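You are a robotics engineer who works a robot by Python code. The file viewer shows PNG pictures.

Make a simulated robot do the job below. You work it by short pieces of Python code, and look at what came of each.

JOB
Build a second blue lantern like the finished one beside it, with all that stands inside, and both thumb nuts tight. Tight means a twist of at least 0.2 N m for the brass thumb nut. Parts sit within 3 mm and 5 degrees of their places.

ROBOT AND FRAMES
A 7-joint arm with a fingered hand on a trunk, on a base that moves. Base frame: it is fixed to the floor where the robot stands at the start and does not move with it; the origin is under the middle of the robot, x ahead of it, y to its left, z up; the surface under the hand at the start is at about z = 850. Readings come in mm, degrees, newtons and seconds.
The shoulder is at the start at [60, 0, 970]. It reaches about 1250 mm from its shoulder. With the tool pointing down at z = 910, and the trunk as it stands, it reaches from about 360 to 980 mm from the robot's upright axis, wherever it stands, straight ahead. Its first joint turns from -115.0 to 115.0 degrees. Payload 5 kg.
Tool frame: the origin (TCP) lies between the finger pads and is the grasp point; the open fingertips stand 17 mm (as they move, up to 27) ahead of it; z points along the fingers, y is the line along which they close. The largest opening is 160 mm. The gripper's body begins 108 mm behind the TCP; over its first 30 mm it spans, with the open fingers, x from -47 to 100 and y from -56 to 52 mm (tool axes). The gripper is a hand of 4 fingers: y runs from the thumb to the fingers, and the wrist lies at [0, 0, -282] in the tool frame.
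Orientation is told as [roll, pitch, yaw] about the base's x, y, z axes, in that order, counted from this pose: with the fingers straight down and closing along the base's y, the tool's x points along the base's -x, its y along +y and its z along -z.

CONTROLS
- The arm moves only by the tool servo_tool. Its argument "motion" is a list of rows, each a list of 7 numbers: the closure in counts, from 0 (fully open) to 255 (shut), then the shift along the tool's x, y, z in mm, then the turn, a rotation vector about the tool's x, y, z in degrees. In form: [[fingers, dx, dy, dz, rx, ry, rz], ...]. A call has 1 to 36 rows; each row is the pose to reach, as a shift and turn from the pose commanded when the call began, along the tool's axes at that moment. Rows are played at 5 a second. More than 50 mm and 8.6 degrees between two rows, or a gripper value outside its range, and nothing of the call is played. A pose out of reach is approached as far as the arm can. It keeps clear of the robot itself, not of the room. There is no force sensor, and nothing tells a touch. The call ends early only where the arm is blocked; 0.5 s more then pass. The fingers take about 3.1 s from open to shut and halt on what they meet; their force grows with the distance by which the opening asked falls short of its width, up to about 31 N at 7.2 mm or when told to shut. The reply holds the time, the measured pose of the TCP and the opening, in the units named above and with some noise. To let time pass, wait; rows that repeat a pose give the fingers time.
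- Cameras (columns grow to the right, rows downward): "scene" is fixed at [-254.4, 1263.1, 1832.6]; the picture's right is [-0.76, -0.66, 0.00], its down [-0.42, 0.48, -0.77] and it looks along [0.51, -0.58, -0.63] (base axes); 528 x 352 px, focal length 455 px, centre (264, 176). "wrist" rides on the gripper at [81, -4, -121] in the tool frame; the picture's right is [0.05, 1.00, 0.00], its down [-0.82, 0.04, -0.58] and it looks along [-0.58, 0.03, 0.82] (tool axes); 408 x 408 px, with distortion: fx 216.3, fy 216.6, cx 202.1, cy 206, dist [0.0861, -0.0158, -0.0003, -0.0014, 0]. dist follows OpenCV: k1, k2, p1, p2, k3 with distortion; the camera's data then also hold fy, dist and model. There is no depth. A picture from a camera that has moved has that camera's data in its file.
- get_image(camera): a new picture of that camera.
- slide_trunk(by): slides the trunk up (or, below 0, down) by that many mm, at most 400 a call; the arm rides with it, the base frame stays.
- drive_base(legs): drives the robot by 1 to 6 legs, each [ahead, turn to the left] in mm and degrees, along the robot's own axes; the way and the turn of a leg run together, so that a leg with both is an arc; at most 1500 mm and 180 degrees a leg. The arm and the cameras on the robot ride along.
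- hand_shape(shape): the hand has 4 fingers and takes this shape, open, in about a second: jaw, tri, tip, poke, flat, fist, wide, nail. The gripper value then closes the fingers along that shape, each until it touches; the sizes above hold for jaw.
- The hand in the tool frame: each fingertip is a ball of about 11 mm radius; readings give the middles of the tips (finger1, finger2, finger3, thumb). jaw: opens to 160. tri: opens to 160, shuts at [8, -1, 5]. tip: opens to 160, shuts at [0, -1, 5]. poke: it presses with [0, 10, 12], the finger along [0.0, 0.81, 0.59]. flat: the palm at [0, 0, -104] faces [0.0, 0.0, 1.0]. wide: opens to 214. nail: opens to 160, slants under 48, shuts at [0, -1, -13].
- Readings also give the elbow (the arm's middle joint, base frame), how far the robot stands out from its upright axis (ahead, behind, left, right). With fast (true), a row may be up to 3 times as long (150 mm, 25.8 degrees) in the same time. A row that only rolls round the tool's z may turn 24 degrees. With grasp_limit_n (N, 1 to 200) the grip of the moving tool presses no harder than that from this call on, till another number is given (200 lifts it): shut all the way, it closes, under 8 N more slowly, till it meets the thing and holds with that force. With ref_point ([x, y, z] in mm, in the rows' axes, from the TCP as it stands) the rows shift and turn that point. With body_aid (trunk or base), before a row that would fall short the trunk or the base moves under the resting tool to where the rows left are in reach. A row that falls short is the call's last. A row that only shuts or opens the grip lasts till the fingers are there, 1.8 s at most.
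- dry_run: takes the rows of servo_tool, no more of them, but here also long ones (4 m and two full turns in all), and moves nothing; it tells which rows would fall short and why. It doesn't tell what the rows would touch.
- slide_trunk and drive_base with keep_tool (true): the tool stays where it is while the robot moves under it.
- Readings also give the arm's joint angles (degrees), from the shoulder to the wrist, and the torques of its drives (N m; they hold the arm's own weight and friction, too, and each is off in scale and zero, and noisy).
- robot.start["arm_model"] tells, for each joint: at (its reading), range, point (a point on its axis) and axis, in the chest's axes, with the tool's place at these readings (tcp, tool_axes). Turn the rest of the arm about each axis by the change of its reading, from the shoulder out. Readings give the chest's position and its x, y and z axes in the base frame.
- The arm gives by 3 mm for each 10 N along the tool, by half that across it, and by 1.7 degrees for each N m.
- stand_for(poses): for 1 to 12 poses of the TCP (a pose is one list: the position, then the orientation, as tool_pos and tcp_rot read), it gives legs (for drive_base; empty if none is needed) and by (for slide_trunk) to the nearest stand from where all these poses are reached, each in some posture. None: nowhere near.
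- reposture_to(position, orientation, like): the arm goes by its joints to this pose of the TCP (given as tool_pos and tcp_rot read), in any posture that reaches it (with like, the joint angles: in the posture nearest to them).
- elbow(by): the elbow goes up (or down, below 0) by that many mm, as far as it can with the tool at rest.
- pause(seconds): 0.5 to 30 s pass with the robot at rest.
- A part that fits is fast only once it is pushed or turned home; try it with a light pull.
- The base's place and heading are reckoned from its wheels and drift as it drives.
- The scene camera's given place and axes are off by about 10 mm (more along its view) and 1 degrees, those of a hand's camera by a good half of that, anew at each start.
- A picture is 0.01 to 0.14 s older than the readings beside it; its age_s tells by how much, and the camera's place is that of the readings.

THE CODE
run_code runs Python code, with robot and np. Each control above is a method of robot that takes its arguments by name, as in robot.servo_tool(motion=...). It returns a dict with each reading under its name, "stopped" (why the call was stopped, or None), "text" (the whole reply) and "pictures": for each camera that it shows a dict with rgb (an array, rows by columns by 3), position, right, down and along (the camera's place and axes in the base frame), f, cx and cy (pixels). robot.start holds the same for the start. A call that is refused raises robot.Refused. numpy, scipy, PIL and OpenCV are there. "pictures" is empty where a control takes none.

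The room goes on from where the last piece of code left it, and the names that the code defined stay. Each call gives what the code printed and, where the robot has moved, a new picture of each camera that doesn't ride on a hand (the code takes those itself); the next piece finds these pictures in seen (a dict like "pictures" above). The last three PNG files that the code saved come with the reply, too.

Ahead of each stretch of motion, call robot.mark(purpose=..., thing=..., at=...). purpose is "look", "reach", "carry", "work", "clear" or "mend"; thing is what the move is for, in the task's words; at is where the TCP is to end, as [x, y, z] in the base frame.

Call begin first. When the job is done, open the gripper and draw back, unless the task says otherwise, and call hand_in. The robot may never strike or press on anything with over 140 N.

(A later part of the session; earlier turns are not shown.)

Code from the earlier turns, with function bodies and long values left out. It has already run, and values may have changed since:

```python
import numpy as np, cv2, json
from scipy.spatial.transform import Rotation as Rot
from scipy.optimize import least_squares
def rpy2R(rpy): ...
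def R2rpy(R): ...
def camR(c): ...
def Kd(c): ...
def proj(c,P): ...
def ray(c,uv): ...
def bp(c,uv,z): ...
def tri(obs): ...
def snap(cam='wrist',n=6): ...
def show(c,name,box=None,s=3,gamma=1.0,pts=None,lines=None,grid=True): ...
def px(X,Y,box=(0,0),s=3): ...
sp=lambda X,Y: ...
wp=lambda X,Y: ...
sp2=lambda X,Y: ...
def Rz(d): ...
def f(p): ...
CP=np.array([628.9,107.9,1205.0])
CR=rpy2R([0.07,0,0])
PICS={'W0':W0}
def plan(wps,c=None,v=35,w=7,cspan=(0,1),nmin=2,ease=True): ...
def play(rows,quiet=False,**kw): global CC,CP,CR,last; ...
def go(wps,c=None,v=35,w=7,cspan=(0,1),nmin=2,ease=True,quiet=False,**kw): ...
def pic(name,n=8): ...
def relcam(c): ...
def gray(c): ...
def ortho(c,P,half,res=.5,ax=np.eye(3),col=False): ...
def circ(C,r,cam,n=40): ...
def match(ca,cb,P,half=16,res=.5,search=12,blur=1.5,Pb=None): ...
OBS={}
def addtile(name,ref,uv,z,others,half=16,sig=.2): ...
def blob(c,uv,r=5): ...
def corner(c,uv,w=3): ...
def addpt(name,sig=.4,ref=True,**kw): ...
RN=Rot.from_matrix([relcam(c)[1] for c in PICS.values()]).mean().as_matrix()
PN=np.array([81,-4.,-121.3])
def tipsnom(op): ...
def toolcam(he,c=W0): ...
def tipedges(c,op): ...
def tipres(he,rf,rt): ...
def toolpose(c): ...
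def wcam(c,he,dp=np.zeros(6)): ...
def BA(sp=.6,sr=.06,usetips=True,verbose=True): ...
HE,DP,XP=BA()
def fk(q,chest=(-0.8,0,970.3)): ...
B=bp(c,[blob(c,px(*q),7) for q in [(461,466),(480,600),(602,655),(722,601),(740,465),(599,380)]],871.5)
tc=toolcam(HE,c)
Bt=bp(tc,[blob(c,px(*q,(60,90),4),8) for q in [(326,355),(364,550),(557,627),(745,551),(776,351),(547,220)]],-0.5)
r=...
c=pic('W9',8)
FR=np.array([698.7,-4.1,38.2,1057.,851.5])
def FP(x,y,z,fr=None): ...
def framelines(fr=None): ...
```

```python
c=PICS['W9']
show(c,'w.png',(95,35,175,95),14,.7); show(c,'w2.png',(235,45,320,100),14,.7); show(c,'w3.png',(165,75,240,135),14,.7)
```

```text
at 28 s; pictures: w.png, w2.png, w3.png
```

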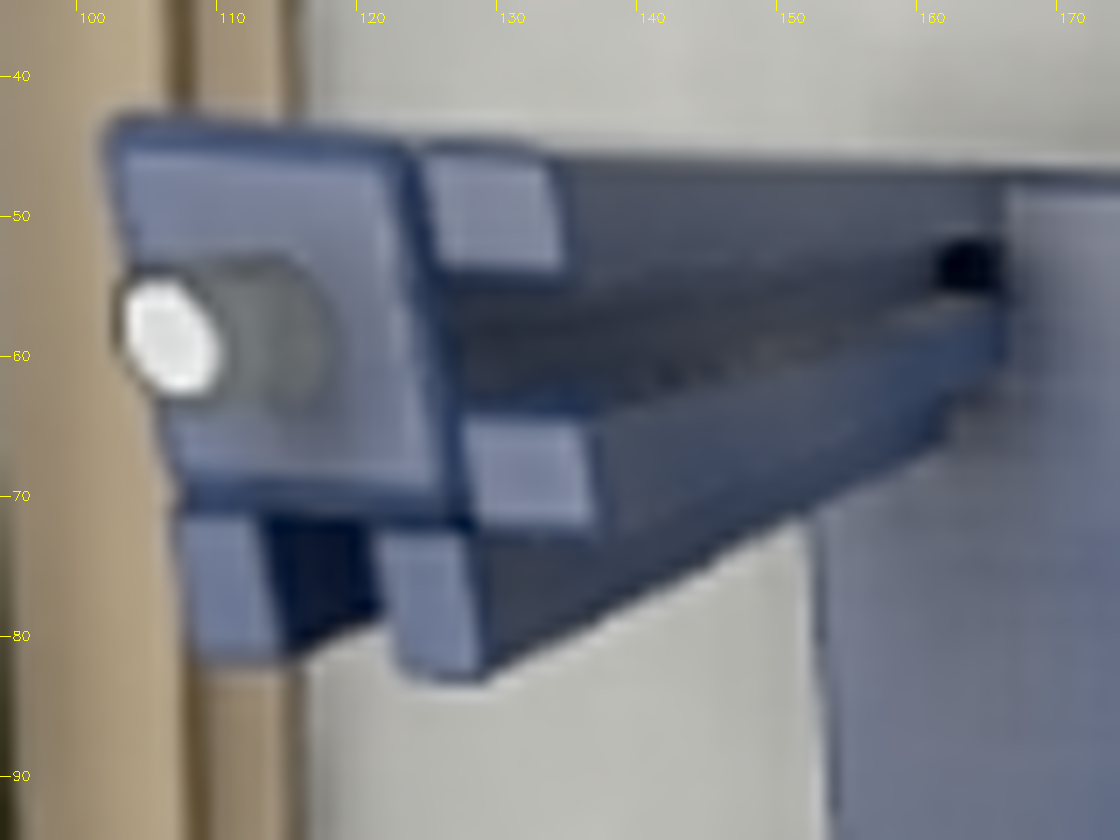

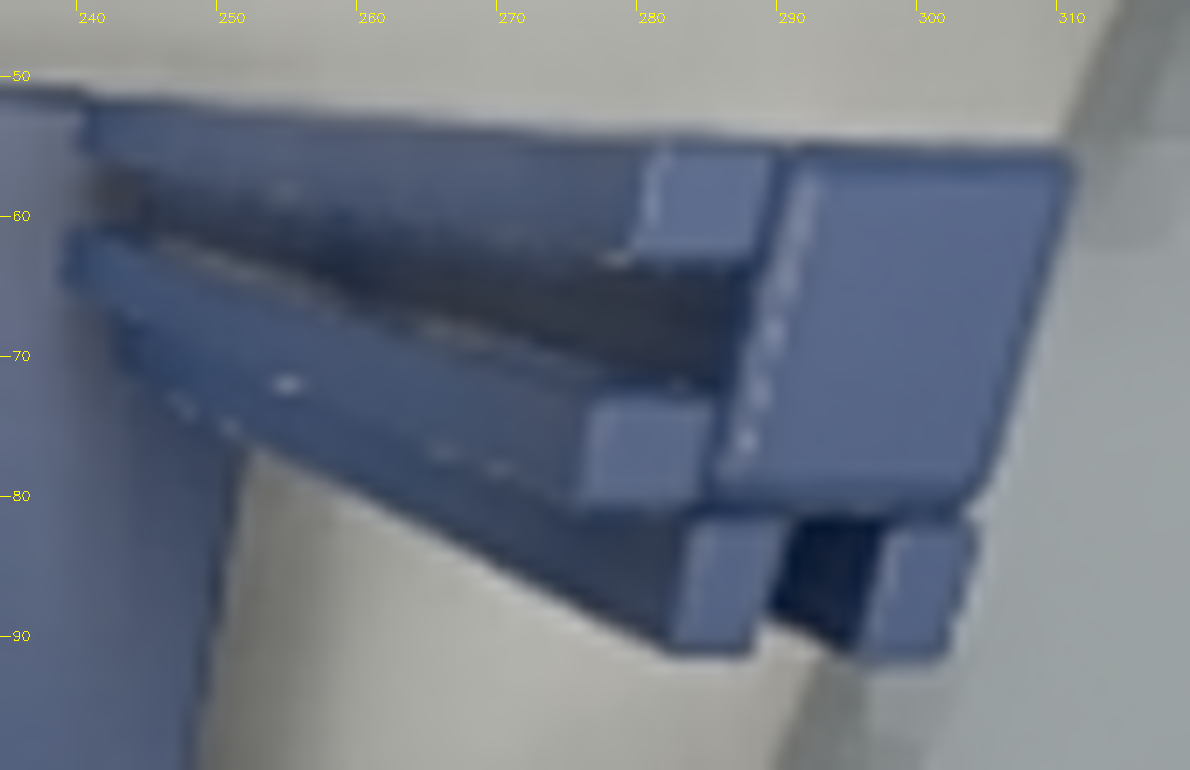

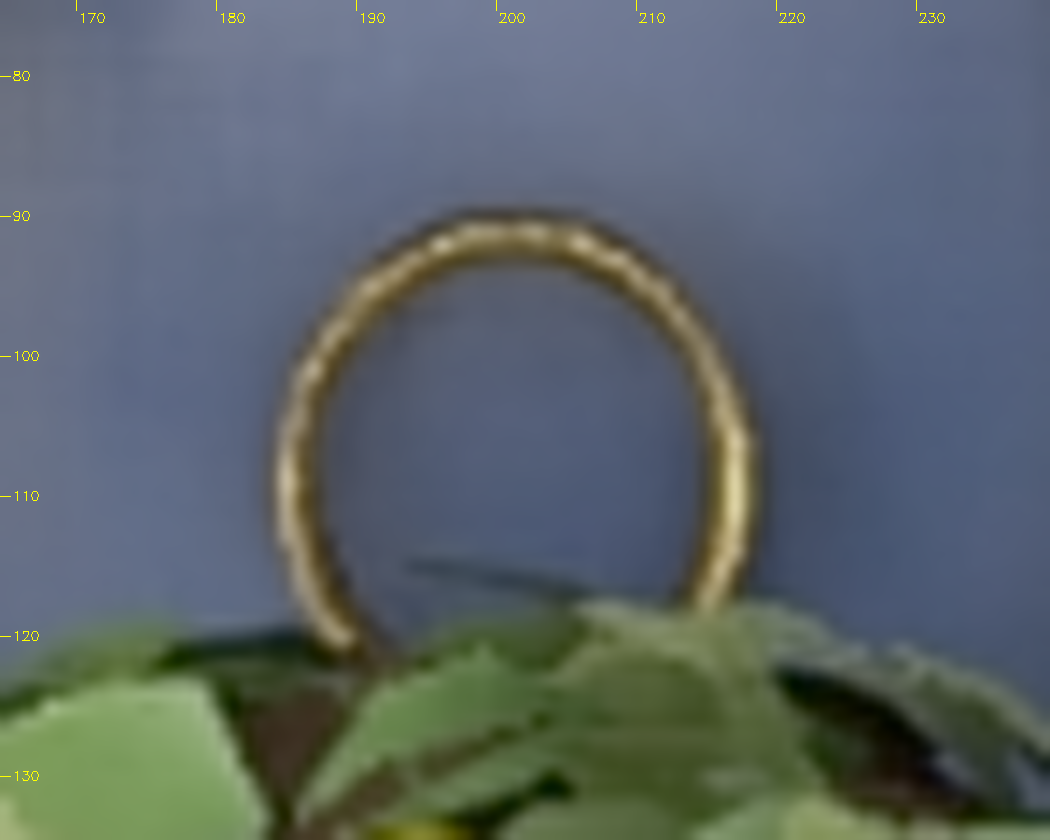

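```python
def toolpose(c):
    """best tool pose: mean of the camera's place, the reading and (lightly) the command"""
    Rc=camR(c).T@RN; Pc=c['position']-Rc@PN
    rd=c['rd']; Rm=rpy2R(rd['tcp_rot']); Pm=np.array(rd['tool_pos'])
    P=(Pc+Pm)/2; R=Rot.from_matrix([Rc,Rm]).mean([2,1]).as_matrix()
    if np.linalg.norm(P-c['CP'])<3.2: P=.75*P+.25*c['CP']
    return P,R
for k,c in PICS.items():
    Rc=camR(c).T@RN; Pc=c['position']-Rc@PN
    print(k,Pc-c['CP'],np.array(c['rd']['tool_pos'])-c['CP'],R2rpy(Rc)-R2rpy(c['CR']),np.array(c['rd']['tcp_rot'])-R2rpy(c['CR']))
MN=['cx','cy','yaw','a','pw','ll','lt','H','Hl','zb','z0','zs','zr','rr']
M0=np.array([698.7,-4,38.2,74,16,7,5,1056,1052,861,851,1072,873,24.]); MS=np.array([50,50,5,5,2,2,1,20,20,10,10,20,20,5.])
MOBS=[]; RING=[]
def addm(k,box,s,items,sig=.35):
    for e,q in items: MOBS.append((k,compile(e,'e','eval'),np.array(px(*q,box,s)),sig))
addm('W9',(95,35),14,[('-a,a,H',(100,115)),('-a+pw,a,H',(412,140)),('-a,a-pw,H',(178,500)),('-a+pw,a-pw,H',(462,515)),('-a+pw+ll,a,Hl',(550,143)),('-a+pw+ll,a-lt,Hl',(572,272)),('-a+pw+ll,a-pw+lt,Hl',(585,415)),('-a+pw+ll,a-pw,Hl',(603,535)),('-a,a-pw-ll,Hl',(195,662)),('-a+lt,a-pw-ll,Hl',(285,662)),('-a+pw-lt,a-pw-ll,Hl',(395,675)),('-a+pw,a-pw-ll,Hl',(490,682)),('-a+pw/2,a-pw/2,zs',(170,337)),('-a+pw+ll,a,zb',(1005,175)),('-a+pw+ll,a-pw,zb',(1007,370))],.45)
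addm('W9',(235,45),14,[('a,a,H',(1075,148)),('a-pw,a,H',(785,142)),('a,a-pw,H',(985,505)),('a-pw,a-pw,H',(708,495)),('a-pw-ll,a,Hl',(650,142)),('a-pw-ll,a-lt,Hl',(625,258)),('a-pw-ll,a-pw+lt,Hl',(595,393)),('a-pw-ll,a-pw,Hl',(572,510)),('a-pw,a-pw-ll,Hl',(668,657)),('a-pw+lt,a-pw-ll,Hl',(755,657)),('a-lt,a-pw-ll,Hl',(858,662)),('a,a-pw-ll,Hl',(948,662)),('a-pw-ll,a,zb',(85,95)),('a-pw-ll,a-pw,zb',(58,285))],.45)
addm('W0',(10,60),6,[('-a,a,z0',(832,107)),('a,a,z0',(1122,503)),('-a,a,H',(622,227)),('a,a,H',(1113,798)),('-a,-a,H',(138,658)),('-a+pw/2,a-pw/2,zs',(597,310)),('a-pw/2,-a+pw/2,zs',(655,1078)),('-a,a-pw-ll,Hl',(539,300)),('-a+pw+ll,a,Hl',(718,335)),('-a+pw+ll,a-pw,Hl',(665,382)),('a,a-pw-ll,Hl',(1045,846))],.45)
addm('W1',(0,0),3,[('-a,a,z0',(371,476)),('a,a,z0',(543,567)),('a-pw/2,-a+pw/2,zs',(400,890))],.5)
addm('W2',(0,0),3,[('a,a,z0',(616,857)),('a-pw/2,-a+pw/2,zs',(619,1182)),('-a+pw/2,a-pw/2,zs',(440,1124))],.5)
addm('W8',(0,0),3,[('a,a,z0',(629,976))],.5)
for q in [(290,480),(738,480),(515,232),(372,290),(660,295),(325,615),(712,600)]: RING.append(('W9',np.array(px(*q,(165,75),14))))
for q in [(739,468),(888,482),(808,401),(820,553)]: RING.append(('W0',np.array(wp(*q))))
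addtile('N','W2',px(438,330),867,['W3'],15); addtile('P','W2',px(280,55),867,['W3','W8'],11); addtile('A','W2',px(285,275),867,['W8'],16); addtile('R','W0',px(717,413),866,['W1','W2','W8'],17)
addpt('rackc1',W5=(416,703),W6=(396,775),W7=(395,781),W8=(492,494),sig=.8)
addpt('rfc',W3=(977,132),W5=(1049,119),W6=(1173,114),W8=(822,143),ref=True)
def mpts(m,obs):
    d=dict(zip(MN,m)); return np.array([eval(o[1],{},d) for o in obs])@Rz(m[2]).T+[m[0],m[1],0]
def BA(sp=.5,sr=.07,tipw=3,verbose=True):
    names=[n for n in OBS if len(OBS[n])>1]
    ks=[k for k in PICS if any(k in OBS[n] for n in names) or any(o[0]==k for o in MOBS)]
    X0=np.array([tri([(wcam(PICS[k],HE),v[0]) for k,v in OBS[n].items()])[0] for n in names]); nm=len(MN); n0=8+nm
    def f(p,split=False):
        he=p[:6]; m=p[8:n0]; D=p[n0:n0+6*len(ks)].reshape(-1,6); X=p[n0+6*len(ks):].reshape(-1,3); o=[];per={}
        for k,dp in zip(ks,D):
            c=wcam(PICS[k],he,dp); I=[i for i,n in enumerate(names) if k in OBS[n]]; oo=[]
            if I: oo.append(((proj(c,X[I])-np.array([OBS[names[i]][k][0] for i in I]))/np.array([OBS[names[i]][k][1] for i in I])[:,None]).ravel())
            mo=[x for x in MOBS if x[0]==k]
            if mo: oo.append(((proj(c,mpts(m,mo))-np.array([x[2] for x in mo]))/np.array([x[3] for x in mo])[:,None]).ravel())
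            ro=[x[1] for x in RING if x[0]==k]
            if ro: oo.append((np.linalg.norm(np.atleast_2d(bp(c,ro,m[12]))[:,:2]-m[:2],axis=1)-m[13])/.5)
            per[k]=np.concatenate(oo); o.append(per[k])
        if split: return per
        return np.r_[np.concatenate(o),D[:,:3].ravel()/sp,D[:,3:].ravel()/sr,he[:3]/4,he[3:]/.5,tipres(he,p[6],p[7])/tipw,(p[6:8]-10.5)/1,(m-M0)/MS]
    r=least_squares(f,np.r_[HE,10.5,11,M0,np.zeros(6*len(ks)),X0.ravel()],loss='soft_l1')
    p=r.x; sd=np.sqrt(np.diag(np.linalg.inv(r.jac.T@r.jac)))
    print('he',p[:8],'sd',sd[:8]); print({n:(round(v,2),round(s,2)) for n,v,s in zip(MN,p[8:n0].tolist(),sd[8:n0].tolist())})
    D=dict(zip(ks,p[n0:n0+6*len(ks)].reshape(-1,6))); X=dict(zip(names,p[n0+6*len(ks):].reshape(-1,3)))
    if verbose:
        for k,v in f(p,True).items(): print(k,'rms %.2f max %.1f'%(np.sqrt(np.mean(v**2)),np.abs(v).max()),D[k])
    return p[:6],D,X,dict(zip(MN,p[8:n0]))
_=BA(tipw=100,verbose=False)
HE,DP,XP,M=BA(); print(XP)
```

```text
W0 [-0.09 -0.42 -0.65] [-1.   0.4 -0.4] [0.01 0.04 0.08] [ 0.03  0.   -0.1 ]
W1 [-0.1   0.83  1.09] [-1.8  1.6  0.6] [-0.05  0.   -0.1 ] [-0.1 -0.  -0.1]
W2 [ 1.8  -1.8   1.88] [ 1.4 -1.7 -0.1] [ 0.03 -0.13  0.07] [ 0.  -0.2  0. ]
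W3 [ 0.68 -0.61  0.28] [-0.2  0.6  0.1] [ 0.01  0.08 -0.05] [-0.1  0.1 -0.1]
W4 [ 3.82  2.99 13.97] [ 3.9  3.6 15.2] [2.97 0.36 0.01] [2.9 0.3 0. ]
W5 [ 0.86 -0.19  1.62] [0.9 0.6 1. ] [ 0.08  0.01 -0.09] [ 0.  -0.  -0.1]
W6 [0.63 0.99 0.69] [-0.    1.15  0.2 ] [ 0.07  0.01 -0.  ] [ 0. -0.  0.]
W7 [-0.76  0.14 -0.81] [0.2  0.55 1.  ] [ 0.05  0.01 -0.04] [ 0.1 -0.  -0.1]
W8 [-0.21  1.11  1.16] [-0.8   1.05  0.  ] [-0.25  0.09 -0.15] [-0.3 -0.  -0.1]
W9 [ 2.26 -1.85 -1.6 ] [ 1.8 -0.3 -0.4] [ 0.2   0.01 -0.26] [ 0.2 -0.1 -0.3]
N W3 0.96 [ 1.74 -2.82]
P W3 0.994 [-0.   -2.47]
P W8 0.993 [ 0.39 -1.53]
A W8 0.989 [ 0.64 -2.25]
R W1 0.987 [ 1.54 -1.37]
R W2 0.961 [ 5.33 -4.46]
R W8 0.938 [ 6.16 -5.11]
he [-1.44 -0.78  3.06 -0.15 -0.28 -0.6  10.49 10.5 ] sd [0.88 1.02 4.23 0.08 0.07 0.08 0.99 1.  ]
{'cx': (699.63, 1.06), 'cy': (-0.7, 0.83), 'yaw': (37.85, 0.11), 'a': (74.1, 0.36), 'pw': (15.11, 0.15), 'll': (7.2, 0.14), 'lt': (4.69, 0.14), 'H': (1057.2, 4.3), 'Hl': (1058.41, 4.29), 'zb': (870.2, 5.1), 'z0': (854.59, 4.36), 'zs': (1073.79, 4.29), 'zr': (880.39, 4.63), 'rr': (25.25, 0.22)}
he [-0.47 -0.71  5.63 -0.13 -0.28 -0.61 10.74 12.37] sd [0.68 0.78 1.44 0.08 0.08 0.08 0.71 0.95]
{'cx': (699.04, 0.92), 'cy': (-0.27, 0.77), 'yaw': (37.84, 0.11), 'a': (74.13, 0.36), 'pw': (15.11, 0.15), 'll': (7.2, 0.14), 'lt': (4.69, 0.14), 'H': (1054.67, 1.85), 'Hl': (1055.9, 1.85), 'zb': (867.69, 3.46), 'z0': (852.11, 2.0), 'zs': (1071.32, 1.83), 'zr': (877.97, 2.67), 'rr': (25.25, 0.22)}
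W0 rms 0.72 max 1.7 [ 0.34  0.16  0.26 -0.01 -0.   -0.04]
W1 rms 0.67 max 1.4 [-0.06  0.34  0.19  0.03 -0.02  0.03]
W2 rms 0.53 max 1.7 [ 0.12 -0.34 -0.12 -0.01  0.04  0.01]
W3 rms 0.40 max 1.0 [ 0.54  0.18 -0.13  0.02 -0.02 -0.  ]
W5 rms 0.27 max 0.4 [ 0.03 -0.07 -0.17 -0.   -0.    0.  ]
W6 rms 0.51 max 1.0 [-0.18 -0.14  0.17 -0.    0.   -0.01]
W7 rms 0.64 max 0.8 [-0.16 -0.17  0.19 -0.01  0.   -0.  ]
W8 rms 0.48 max 1.3 [-0.4   0.47  0.09 -0.   -0.   -0.02]
W9 rms 0.72 max 2.2 [-0.1  -0.38 -1.04  0.01 -0.    0.02]
{'I': array([585.45, 181.08, 865.9 ]), 'R': array([690.6 , 191.18, 864.81]), 'G': array([578.26, 314.89, 864.92]), 'N': array([325.94, 475.71, 865.52]), 'P': array([218.39, 538.88, 865.56]), 'b0': array([336.49, 622.37, 870.15]), 'b1': array([355.44, 588.2 , 869.61]), 'b2': array([395.41, 588.25, 869.66]), 'b3': array([415.18, 622.12, 870.2 ]), 'b4': array([395.68, 656.41, 870.08]), 'rackc1': array([368.48, 529.92, 850.72]), 'roofc': array([ 548.87,  249.44, 1059.61]), 'lb1': array([340.64, 324.87, 850.77]), 'lb2': array([475.41, 386.45, 848.02]), 'fb1': array([595.11,  11.8 , 850.24]), 'fb2': array([712.01, 103.91, 851.47]), 'stud2': array([ 791.48,  -11.86, 1071.09]), 'stud1': array([ 606.4 ,   10.19, 1069.01]), 'A': array([247.37, 452.83, 866.49]), 'rfc': array([427.74, 741.69, 856.1 ])}
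at 28 s; pictures: none, as the robot has not moved
```

```python
def setFR():
    global FR
    FR=np.array([M['cx'],M['cy'],M['yaw'],M['H'],M['z0']])
setFR()
def framelines(fr=None):
    fr=FR if fr is None else fr
    L=[];H=fr[3];a=M['a'];b=a-M['pw'];l=b-M['ll'];t=M['lt']
    for sx in (1,-1):
        for sy in (1,-1):
            L.append([FP(sx*x,sy*y,H,fr) for x,y in [(a,a),(l,a),(l,a-t),(b,a-t),(b,b+t),(l,b+t),(l,b),(b,b),(b,l),(b+t,l),(b+t,b),(a-t,b),(a-t,l),(a,l),(a,a)]])
            L.append([FP(sx*l,sy*b,z,fr) for z in (M['zb'],H)])
    L.append([FP(x,y,M['zb'],fr) for x,y in [(a,a),(-a,a),(-a,-a),(a,-a),(a,a)]])
    L.append([FP(M['rr']*np.cos(t),M['rr']*np.sin(t),M['zr'],fr) for t in np.linspace(0,2*np.pi,25)])
    return L
def wreath_in_tool(c,z=1.0):
    tc=toolcam(HE,c)
    Bt=bp(tc,[blob(c,px(*q),8) for q in [(423,534),(460,684),(610,735),(750,668),(763,513),(583,424)]],z); return Bt.mean(0),np.linalg.norm(Bt-Bt.mean(0),axis=1)
wt,rr=wreath_in_tool(PICS['W9']); print(wt,rr)
YF=FR[2]-90
Rt=rpy2R([0,0,YF]); tgt=np.r_[FR[:2],0]-Rt@np.array([wt[0]*.6,wt[1]*.5,0]); print(tgt)
robot.mark(purpose='carry',thing='wreath',at=[float(tgt[0]),float(tgt[1]),884])
r=go([((tgt[0],tgt[1],1090),(0,0,YF)),((tgt[0],tgt[1],968),(0,0,YF))],v=22)
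c=pic('W10',8); print(toolpose(c)[0]); show(wcam(c,HE),'w.png',gamma=.7,lines=framelines())
S4=snap('scene',8); show(S4,'s.png',(250,10,350,130),10,.7)
```

```text
[ 1.85 -1.86  1.  ] [38.82 39.26 39.34 39.22 39.21 39.59]
[700.45  -0.58   0.  ]
t 30.2 cmd [700.45  -0.58 968.  ] [ -0.     0.   -52.16] 255.0 | meas [699.8, -0.4, 967.6] [0.2, -0.1, -52.1] open 85.0  
  tips [[30.2, 48.1, 6.5], [0.4, 54.9, 7.1], [-30.4, 43.6, 5.7], [0.2, -60.7, 4.3]] 
  q [25.0, 22.7, 32.3, 97.6, -13.3, 63.4, -26.6] tau [-2.15, -28.29, 6.34, -16.15, 0.01, 0.03, 0.18]
[700.21  -0.49 968.05]
at 30 s; pictures: scene, w.png, s.png
```

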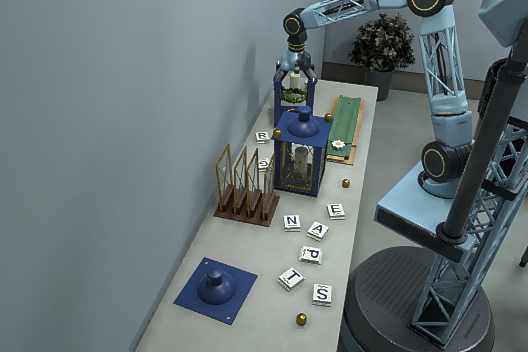

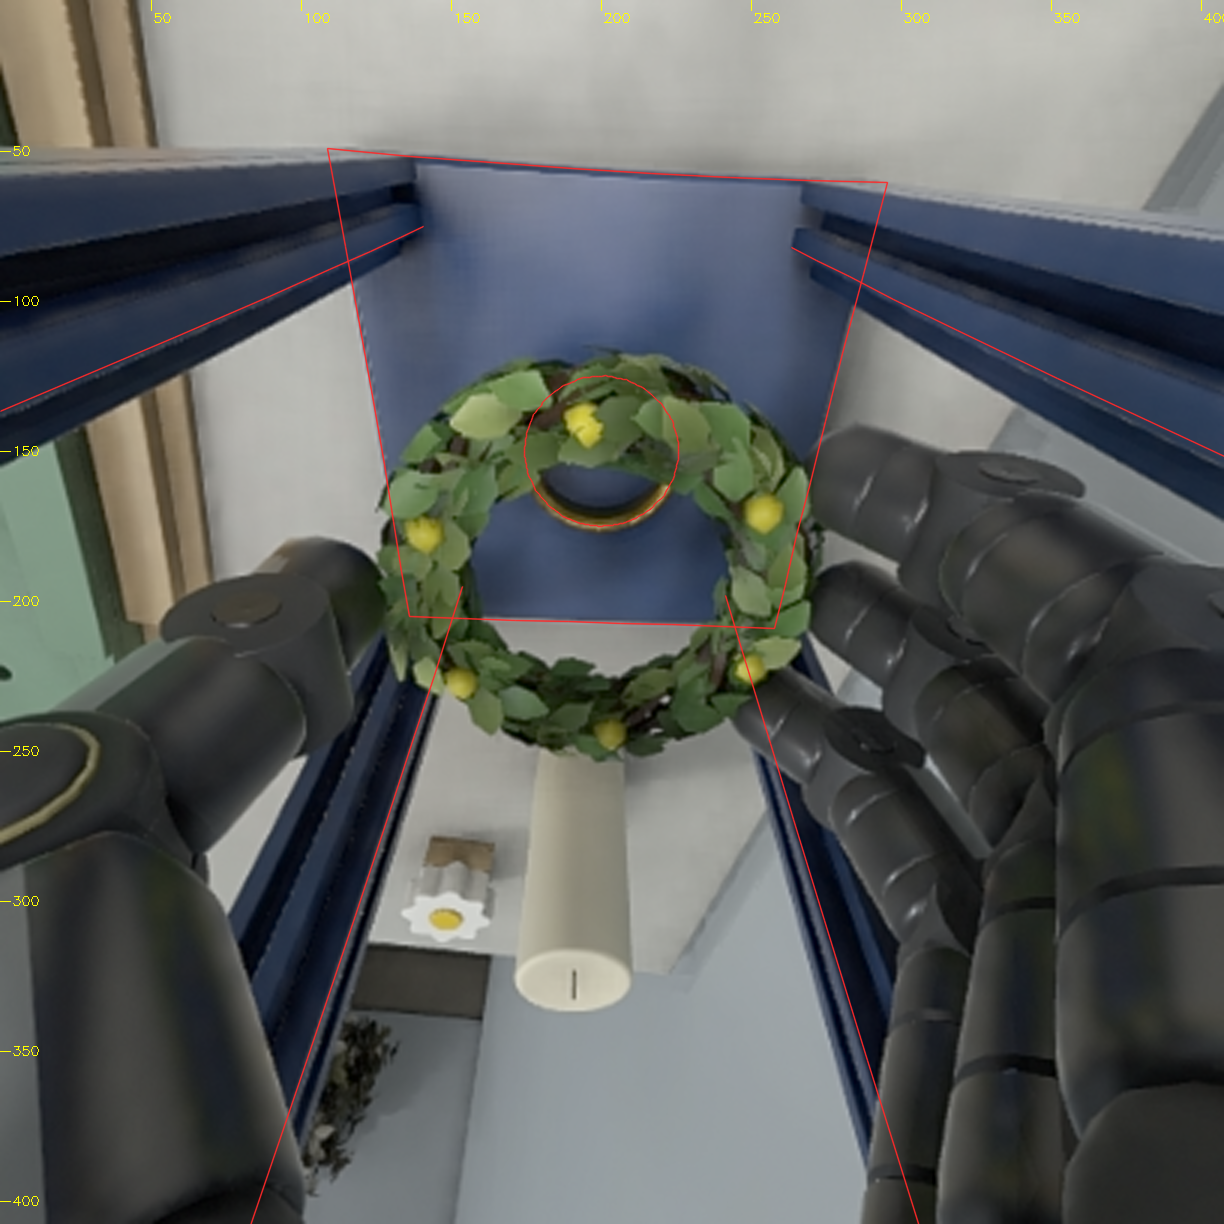

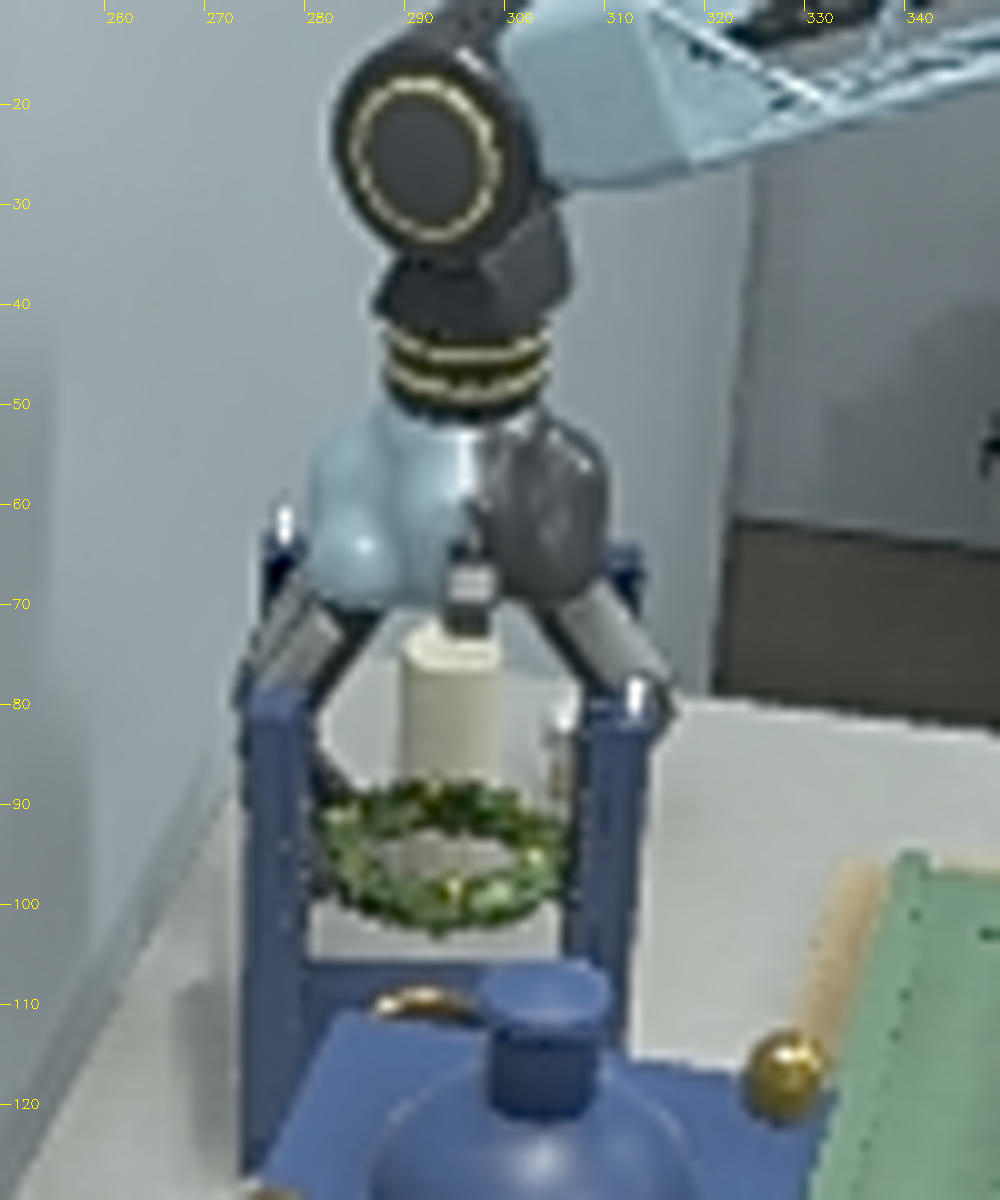

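```python
r=go([((tgt[0],tgt[1],901),(0,0,YF))],v=11)
c=pic('W11',8); print(toolpose(c)[0]); show(wcam(c,HE),'w.png',gamma=.7,lines=framelines()); show(c,'w2.png',(110,105,290,265),7,.7)
```

```text
t 32.3 cmd [700.45  -0.58 901.  ] [ -0.     0.   -52.16] 255.0 | meas [700.3, -0.6, 900.7] [0.1, -0.1, -52.1] open 85.0  
  tips [[30.2, 48.1, 6.5], [0.4, 54.9, 7.1], [-30.4, 43.6, 5.7], [0.2, -60.7, 4.3]] 
  q [23.6, 26.1, 30.5, 101.6, -15.5, 56.3, -24.9] tau [-2.01, -29.33, 6.31, -14.87, 0.15, 0.02, 0.2]
[700.62  -1.12 900.87]
at 32 s; pictures: scene, w.png, w2.png
```

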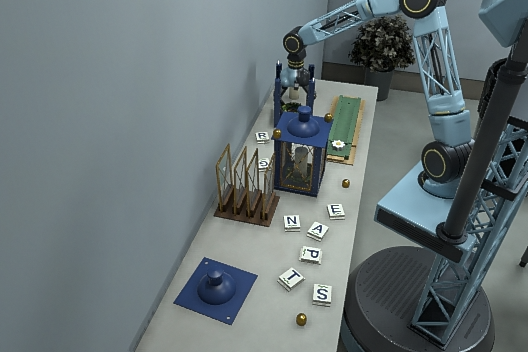

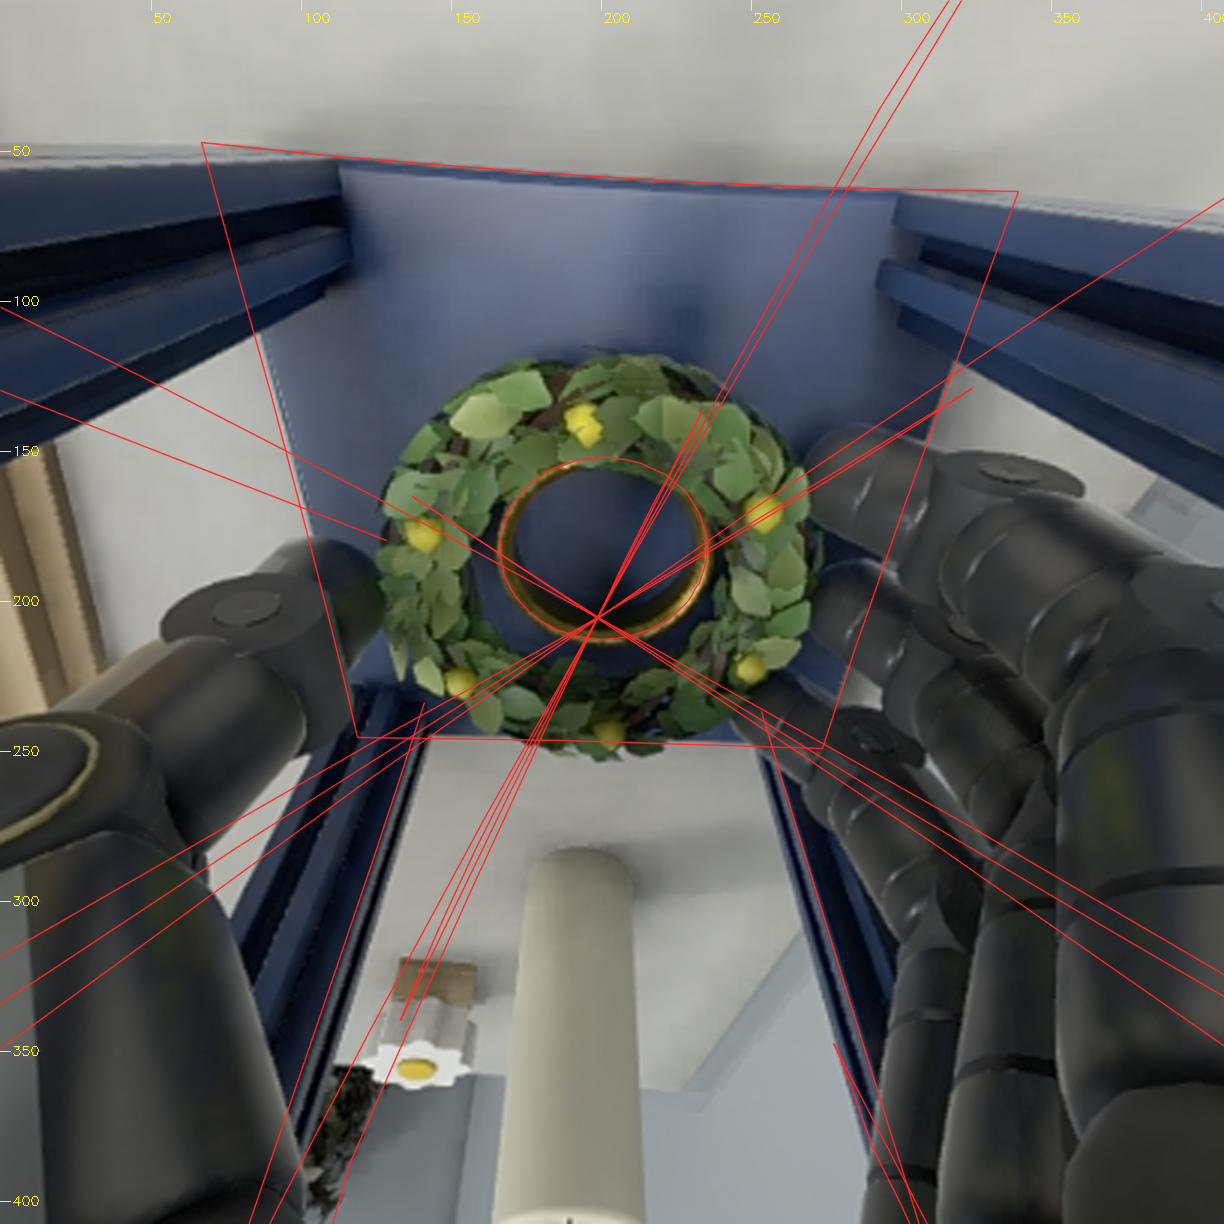

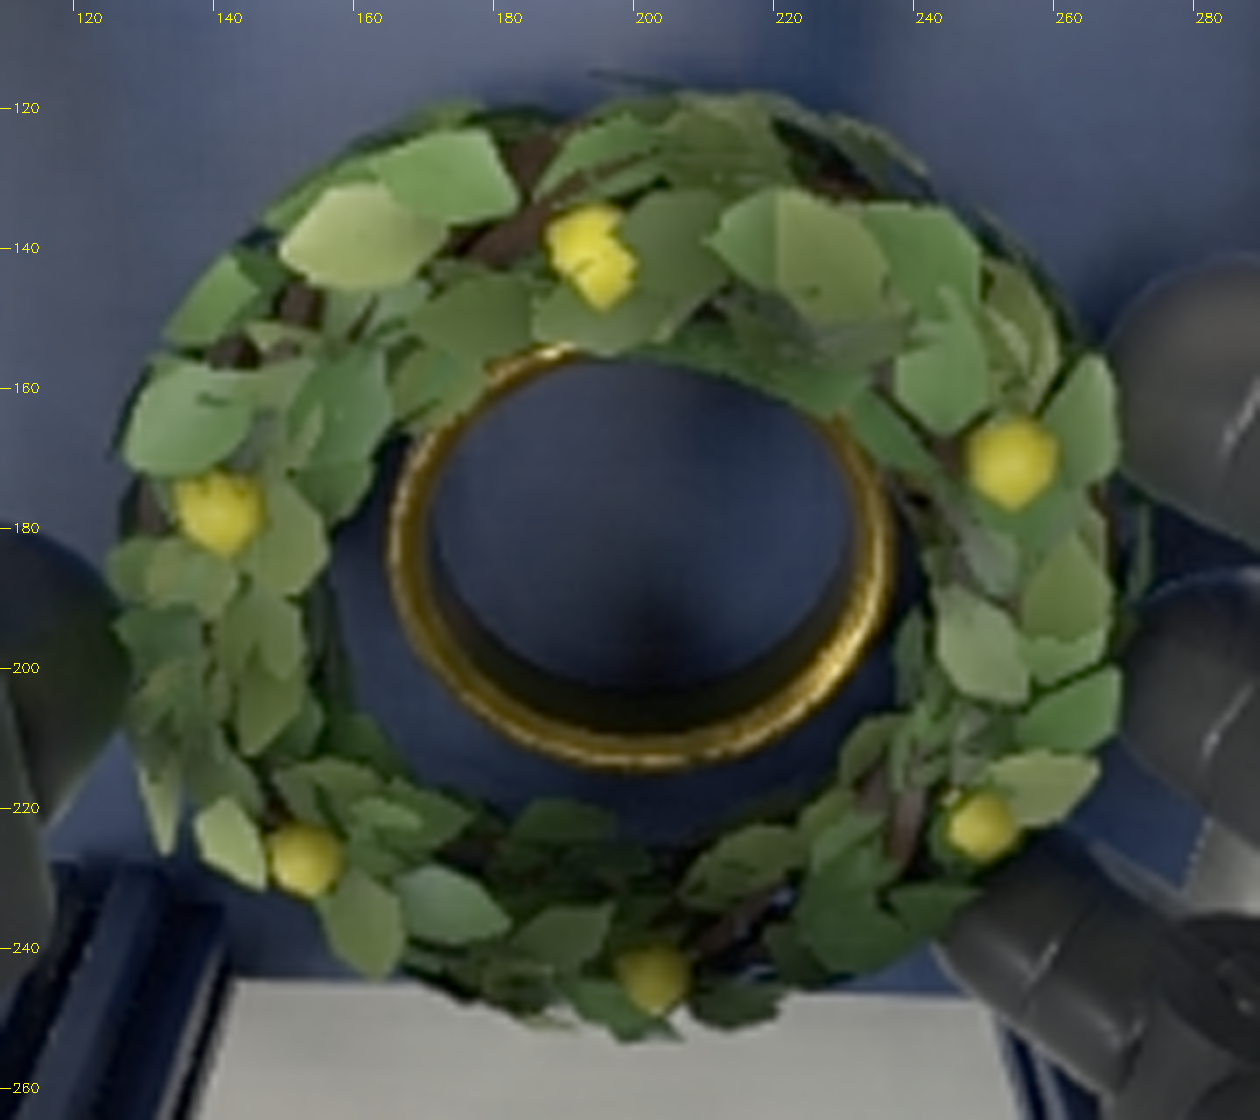

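```python
c=PICS['W11']; tc=toolcam(HE,c)
rp=[px(*q,(110,105),7) for q in [(407,540),(877,560),(640,752),(480,700),(800,700),(440,445),(845,430),(520,362)]]
def fitcirc(tc,uvs,r,z0):
    f=lambda p:np.linalg.norm(bp(tc,uvs,p[2])[:,:2]-p[:2],axis=1)-r
    s=least_squares(f,[0,0,z0]); return s.x,s.fun
for rr_ in (24.5,25,25.5): print(fitcirc(tc,rp,rr_,23))
print('base edge',[bp(tc,[px(430,735),px(765,749),px(600,177),px(262,335),px(955,365)],z)[:,:2].ravel() for z in (33,36,39)])
wt,rr=wreath_in_tool(c); print(wt)
for q in rp: RING.append(('W11',np.array(q)))
ring=fitcirc(tc,rp,25,23)[0]
d=np.clip(ring[:2]-wt[:2],-1.5,1.5); print(d)
P1=CP+CR@np.array([d[0],d[1],0])
r=go([((P1[0],P1[1],897),CR),((P1[0],P1[1],884),CR)],v=5)
c=pic('W12',6); print(toolpose(c)[0]); show(c,'w2.png',(110,105,290,265),7,.7)
```

```text
(array([ 2.4 , -0.29, 21.79]), array([-0.13, -0.26, -0.1 ,  0.38, -0.  , -0.46,  0.22,  0.33]))
(array([ 0.81, -0.2 , 24.6 ]), array([-0.13, -0.27, -0.1 ,  0.38, -0.  , -0.47,  0.23,  0.34]))
(array([-0.79, -0.11, 27.4 ]), array([-0.14, -0.27, -0.11,  0.39, -0.  , -0.48,  0.23,  0.34]))
base edge [array([-70.91, -52.49, -73.57,  54.95,  75.75,  -4.32,  45.13, -73.31,  45.6 ,  73.4 ]), array([-73.96, -53.45, -76.68,  56.15,  75.66,  -4.32,  44.41, -74.69,  44.9 ,  74.98]), array([-77.02, -54.42, -79.79,  57.35,  75.56,  -4.31,  43.7 , -76.08,  44.19,  76.55])]
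[ 1.6  -1.86  1.  ]
[-0.79  1.5 ]
t 33.8 cmd [702.12  -0.29 884.  ] [ -0.     0.   -52.16] 255.0 | meas [701.4, 0.8, 886.5] [0.3, -0.1, -52.1] open 84.6  
  tips [[30.9, 47.6, 5.4], [0.4, 54.9, 7.1], [-30.1, 42.7, 6.0], [0.2, -60.7, 4.3]] 
  q [23.1, 27.1, 30.1, 102.1, -16.1, 54.9, -24.4] tau [-2.41, -24.62, 4.53, -12.75, -0.37, -0.32, 0.22]
[702.03   0.55 885.46]
at 34 s; pictures: scene, w2.png
```

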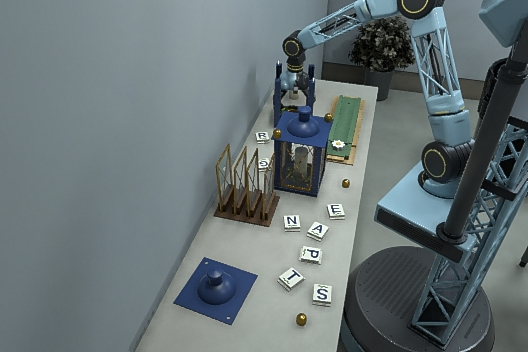

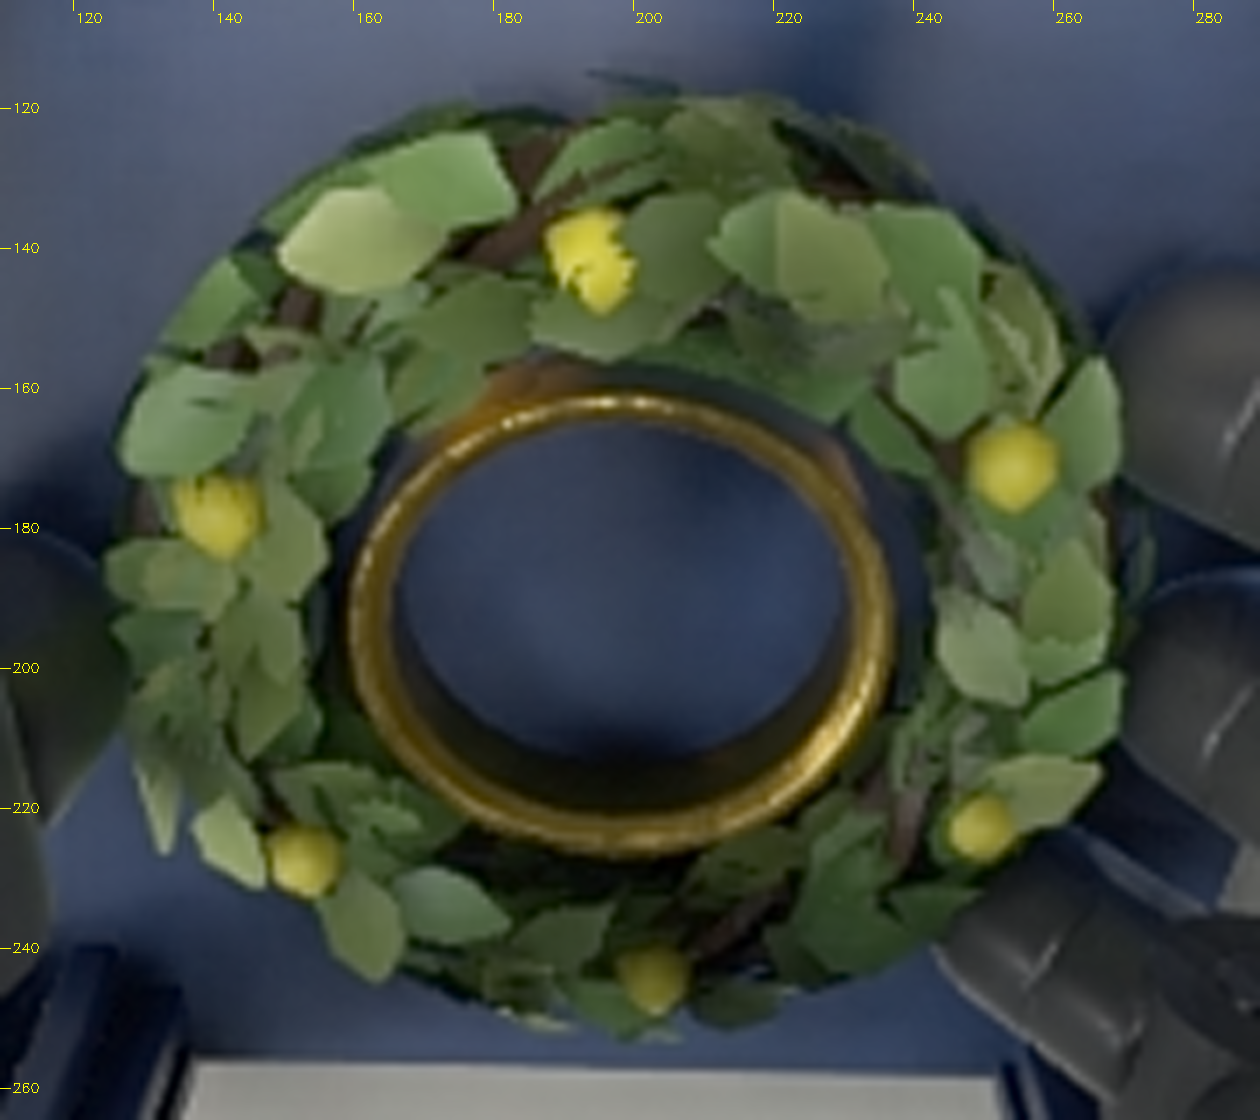

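```python
robot.mark(purpose='clear',thing='wreath',at=[700,-0.3,1100])
r=play([[78,0,0,-1,0,0,0]],quiet=True); 
r=play([[78,0,0,0,0,0,0]]) if r['opening']<106 else r
print(r['opening'],r['tool_pos'])
c=pic('W13',4); show(c,'w2.png',(60,90,340,290),4,.7)
C=lambda k:wcam(PICS[k],HE,DP.get(k,np.zeros(6)))
print('wick base',tri([(C('W10'),px(574,971)),(C('W1'),px(303,803)),(C('W2'),px(559,1080))]))
print('top',tri([(C('W10'),px(574,980)),(C('W1'),px(303,805)),(C('W2'),px(559,1082)),(C('W8'),px(591,1206))]))
print(bp(C('W11'),[px(530,880),px(635,885),px(582,847)],851.5))
print('table back edge',bp(C('W11'),[px(680,1088),px(805,935)],851.5)@[.898,.44,0],bp(C('W3'),[px(1035,420),px(1215,35)],851.5),bp(C('W0'),[px(237,678),px(1224,288)],851.5))
```

```text
112.3 [703.1, 0.1, 884.1]
wick base (array([ 803.25, -140.73,  955.12]), [array([-0.4,  0.5]), array([0.3, 0.1]), array([-0.1, -0.2])])
top (array([ 802.53, -139.27,  958.27]), [array([-0.2, -0.3]), array([0.1, 0.1]), array([-0.1,  0.1]), array([ 0., -0.])])
[[ 787.49 -152.18  851.5 ]
 [ 824.54 -126.58  851.5 ]
 [ 790.47 -121.01  851.5 ]]
table back edge [764.91 771.05] [[511.95 694.21 851.5 ]
 [469.14 784.7  851.5 ]] [[ 956.04 -210.63  851.5 ]
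 [ 611.52  497.61  851.5 ]]
at 35 s; pictures: scene, w2.png
```

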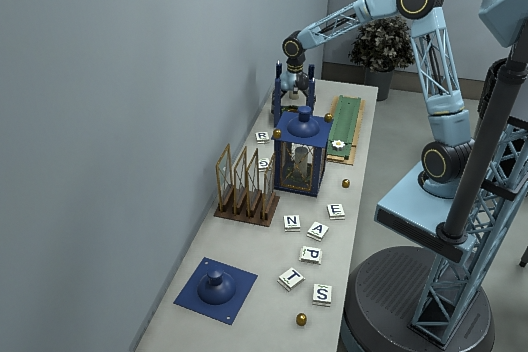

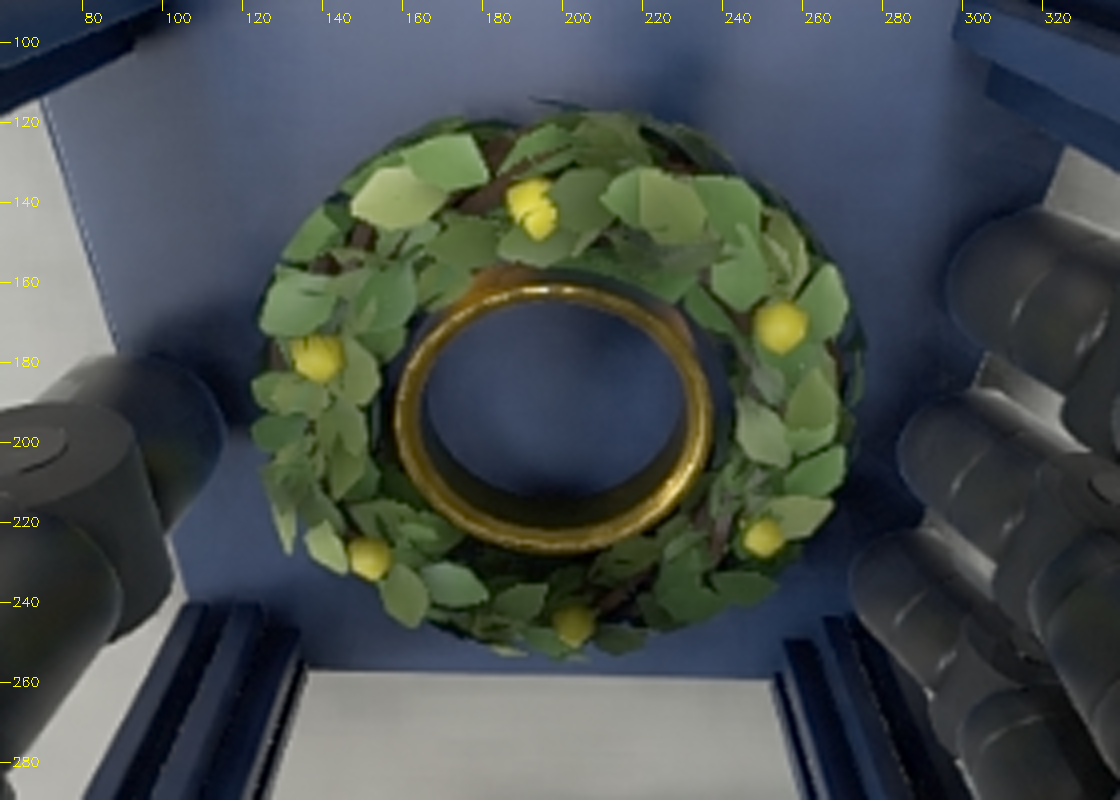

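```python
rows=plan([((700,-0.3,905),(0,0,YF)),((700,-0.3,1088),(0,0,YF)),((728,-38,1110),(0,0,YF)),((790,-123,1098),(0,0,YF)),((803.3,-140.7,1000),(0,0,YF))],c=135,v=28,cspan=(.5,.85))
robot.mark(purpose='reach',thing='candle',at=[803.3,-140.7,942])
r=play(rows)
c=pic('W14',6); cw=wcam(c,HE)
def ringl(C0,r,n=25): return [np.array(C0)+[r*np.cos(t),r*np.sin(t),0] for t in np.linspace(0,2*np.pi,n)]
show(cw,'w.png',gamma=.9,lines=[ringl([803.3,-140.7,955.5],21),ringl([803.3,-140.7,851.5],21)])
```

```text
t 39.7 cmd [ 803.3 -140.7 1000. ] [ -0.     0.   -52.16] 135.0 | meas [803.3, -140.6, 998.9] [0.1, 0.0, -52.2] open 75.2  
  tips [[30.0, 48.2, 6.1], [0.6, 48.1, 6.2], [-29.7, 47.5, 6.3], [0.3, -49.8, 4.0]] 
  q [25.3, 33.9, 23.7, 74.1, -13.4, 74.8, -39.5] tau [-2.11, -36.32, 5.88, -16.51, 0.04, 0.14, 0.15]
at 40 s; pictures: scene, w.png
```

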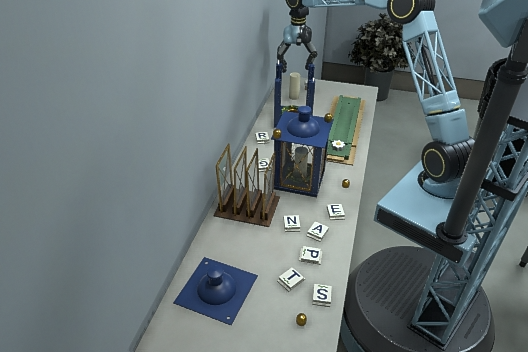

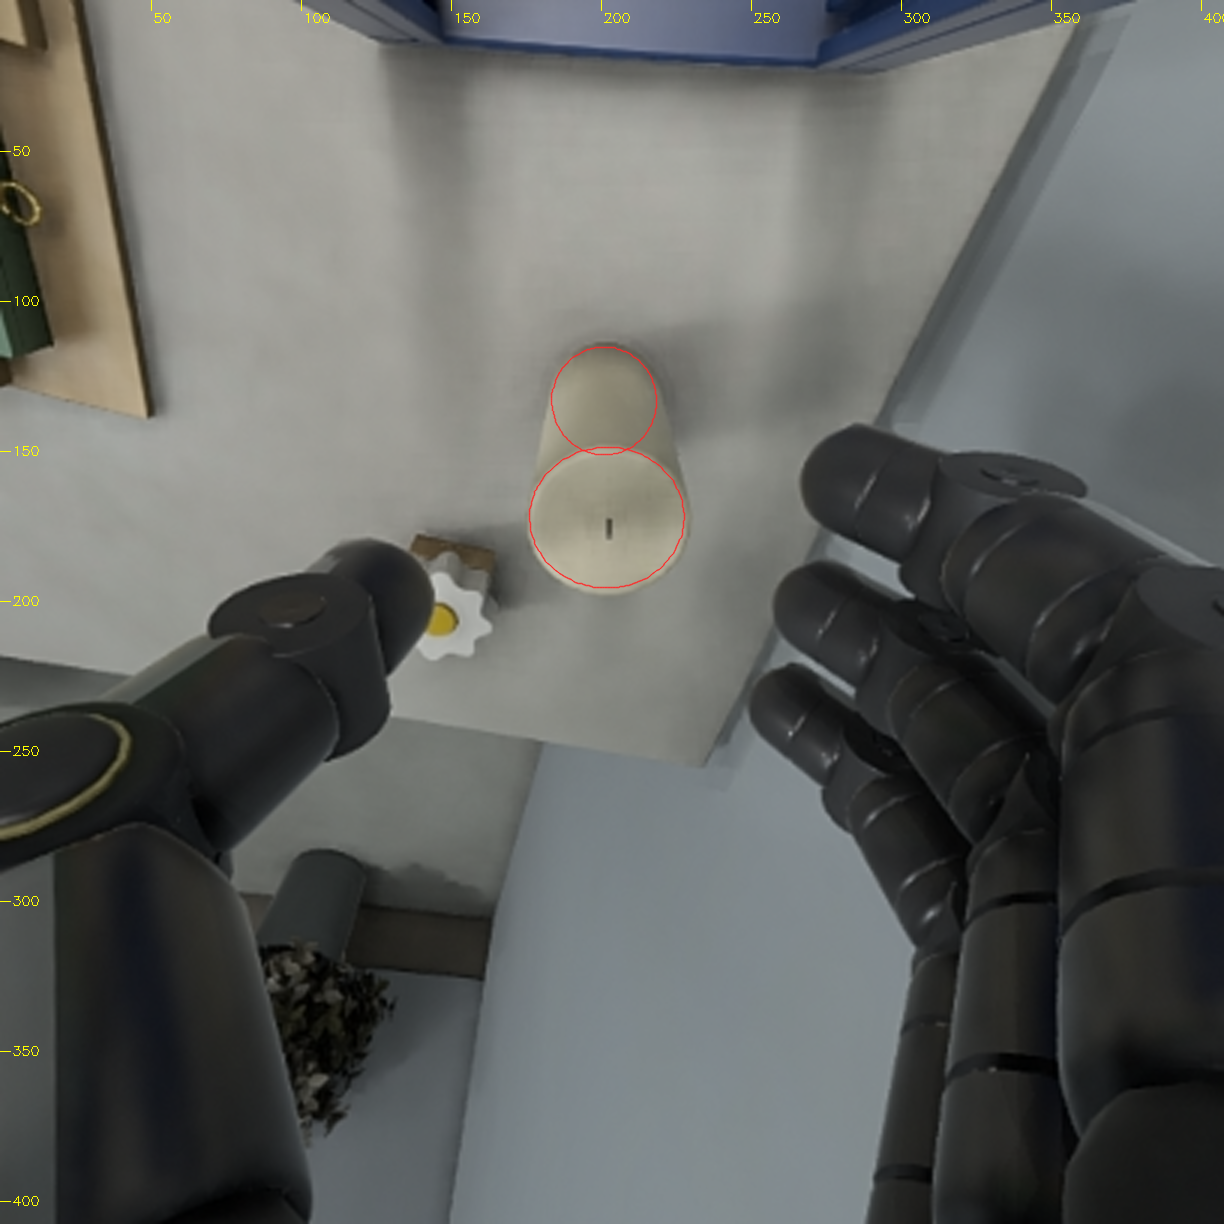

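```python
cp=np.array([803.3,-140.7,0])+CR@np.array([-0.3,0.9,0])
r=go([((cp[0],cp[1],940),(0,0,YF))],c=152,v=16)
c=pic('W15',4); cw=wcam(c,HE)
show(cw,'w.png',(120,110,290,270),6,gamma=1,lines=[ringl([cp[0],cp[1],957],21.7),ringl([cp[0],cp[1],851.5],21.7)])
def ok(r,tol=2.8): return np.linalg.norm(np.array(r['tool_pos'])-CP)<tol and not r['stopped']
print(ok(r))
```

```text
t 41.4 cmd [ 804.19 -140.38  940.  ] [ -0.     0.   -52.16] 152.0 | meas [804.3, -140.0, 939.4] [0.0, 0.1, -52.1] open 63.7  
  tips [[30.4, 42.9, 5.8], [-0.7, 43.0, 6.3], [-30.1, 43.0, 5.3], [-0.5, -43.7, 4.4]] 
  q [25.0, 35.8, 22.9, 78.4, -14.1, 68.6, -38.8] tau [-2.58, -37.47, 6.61, -16.19, 0.16, 0.03, 0.17]
True
at 41 s; pictures: scene, w.png
```

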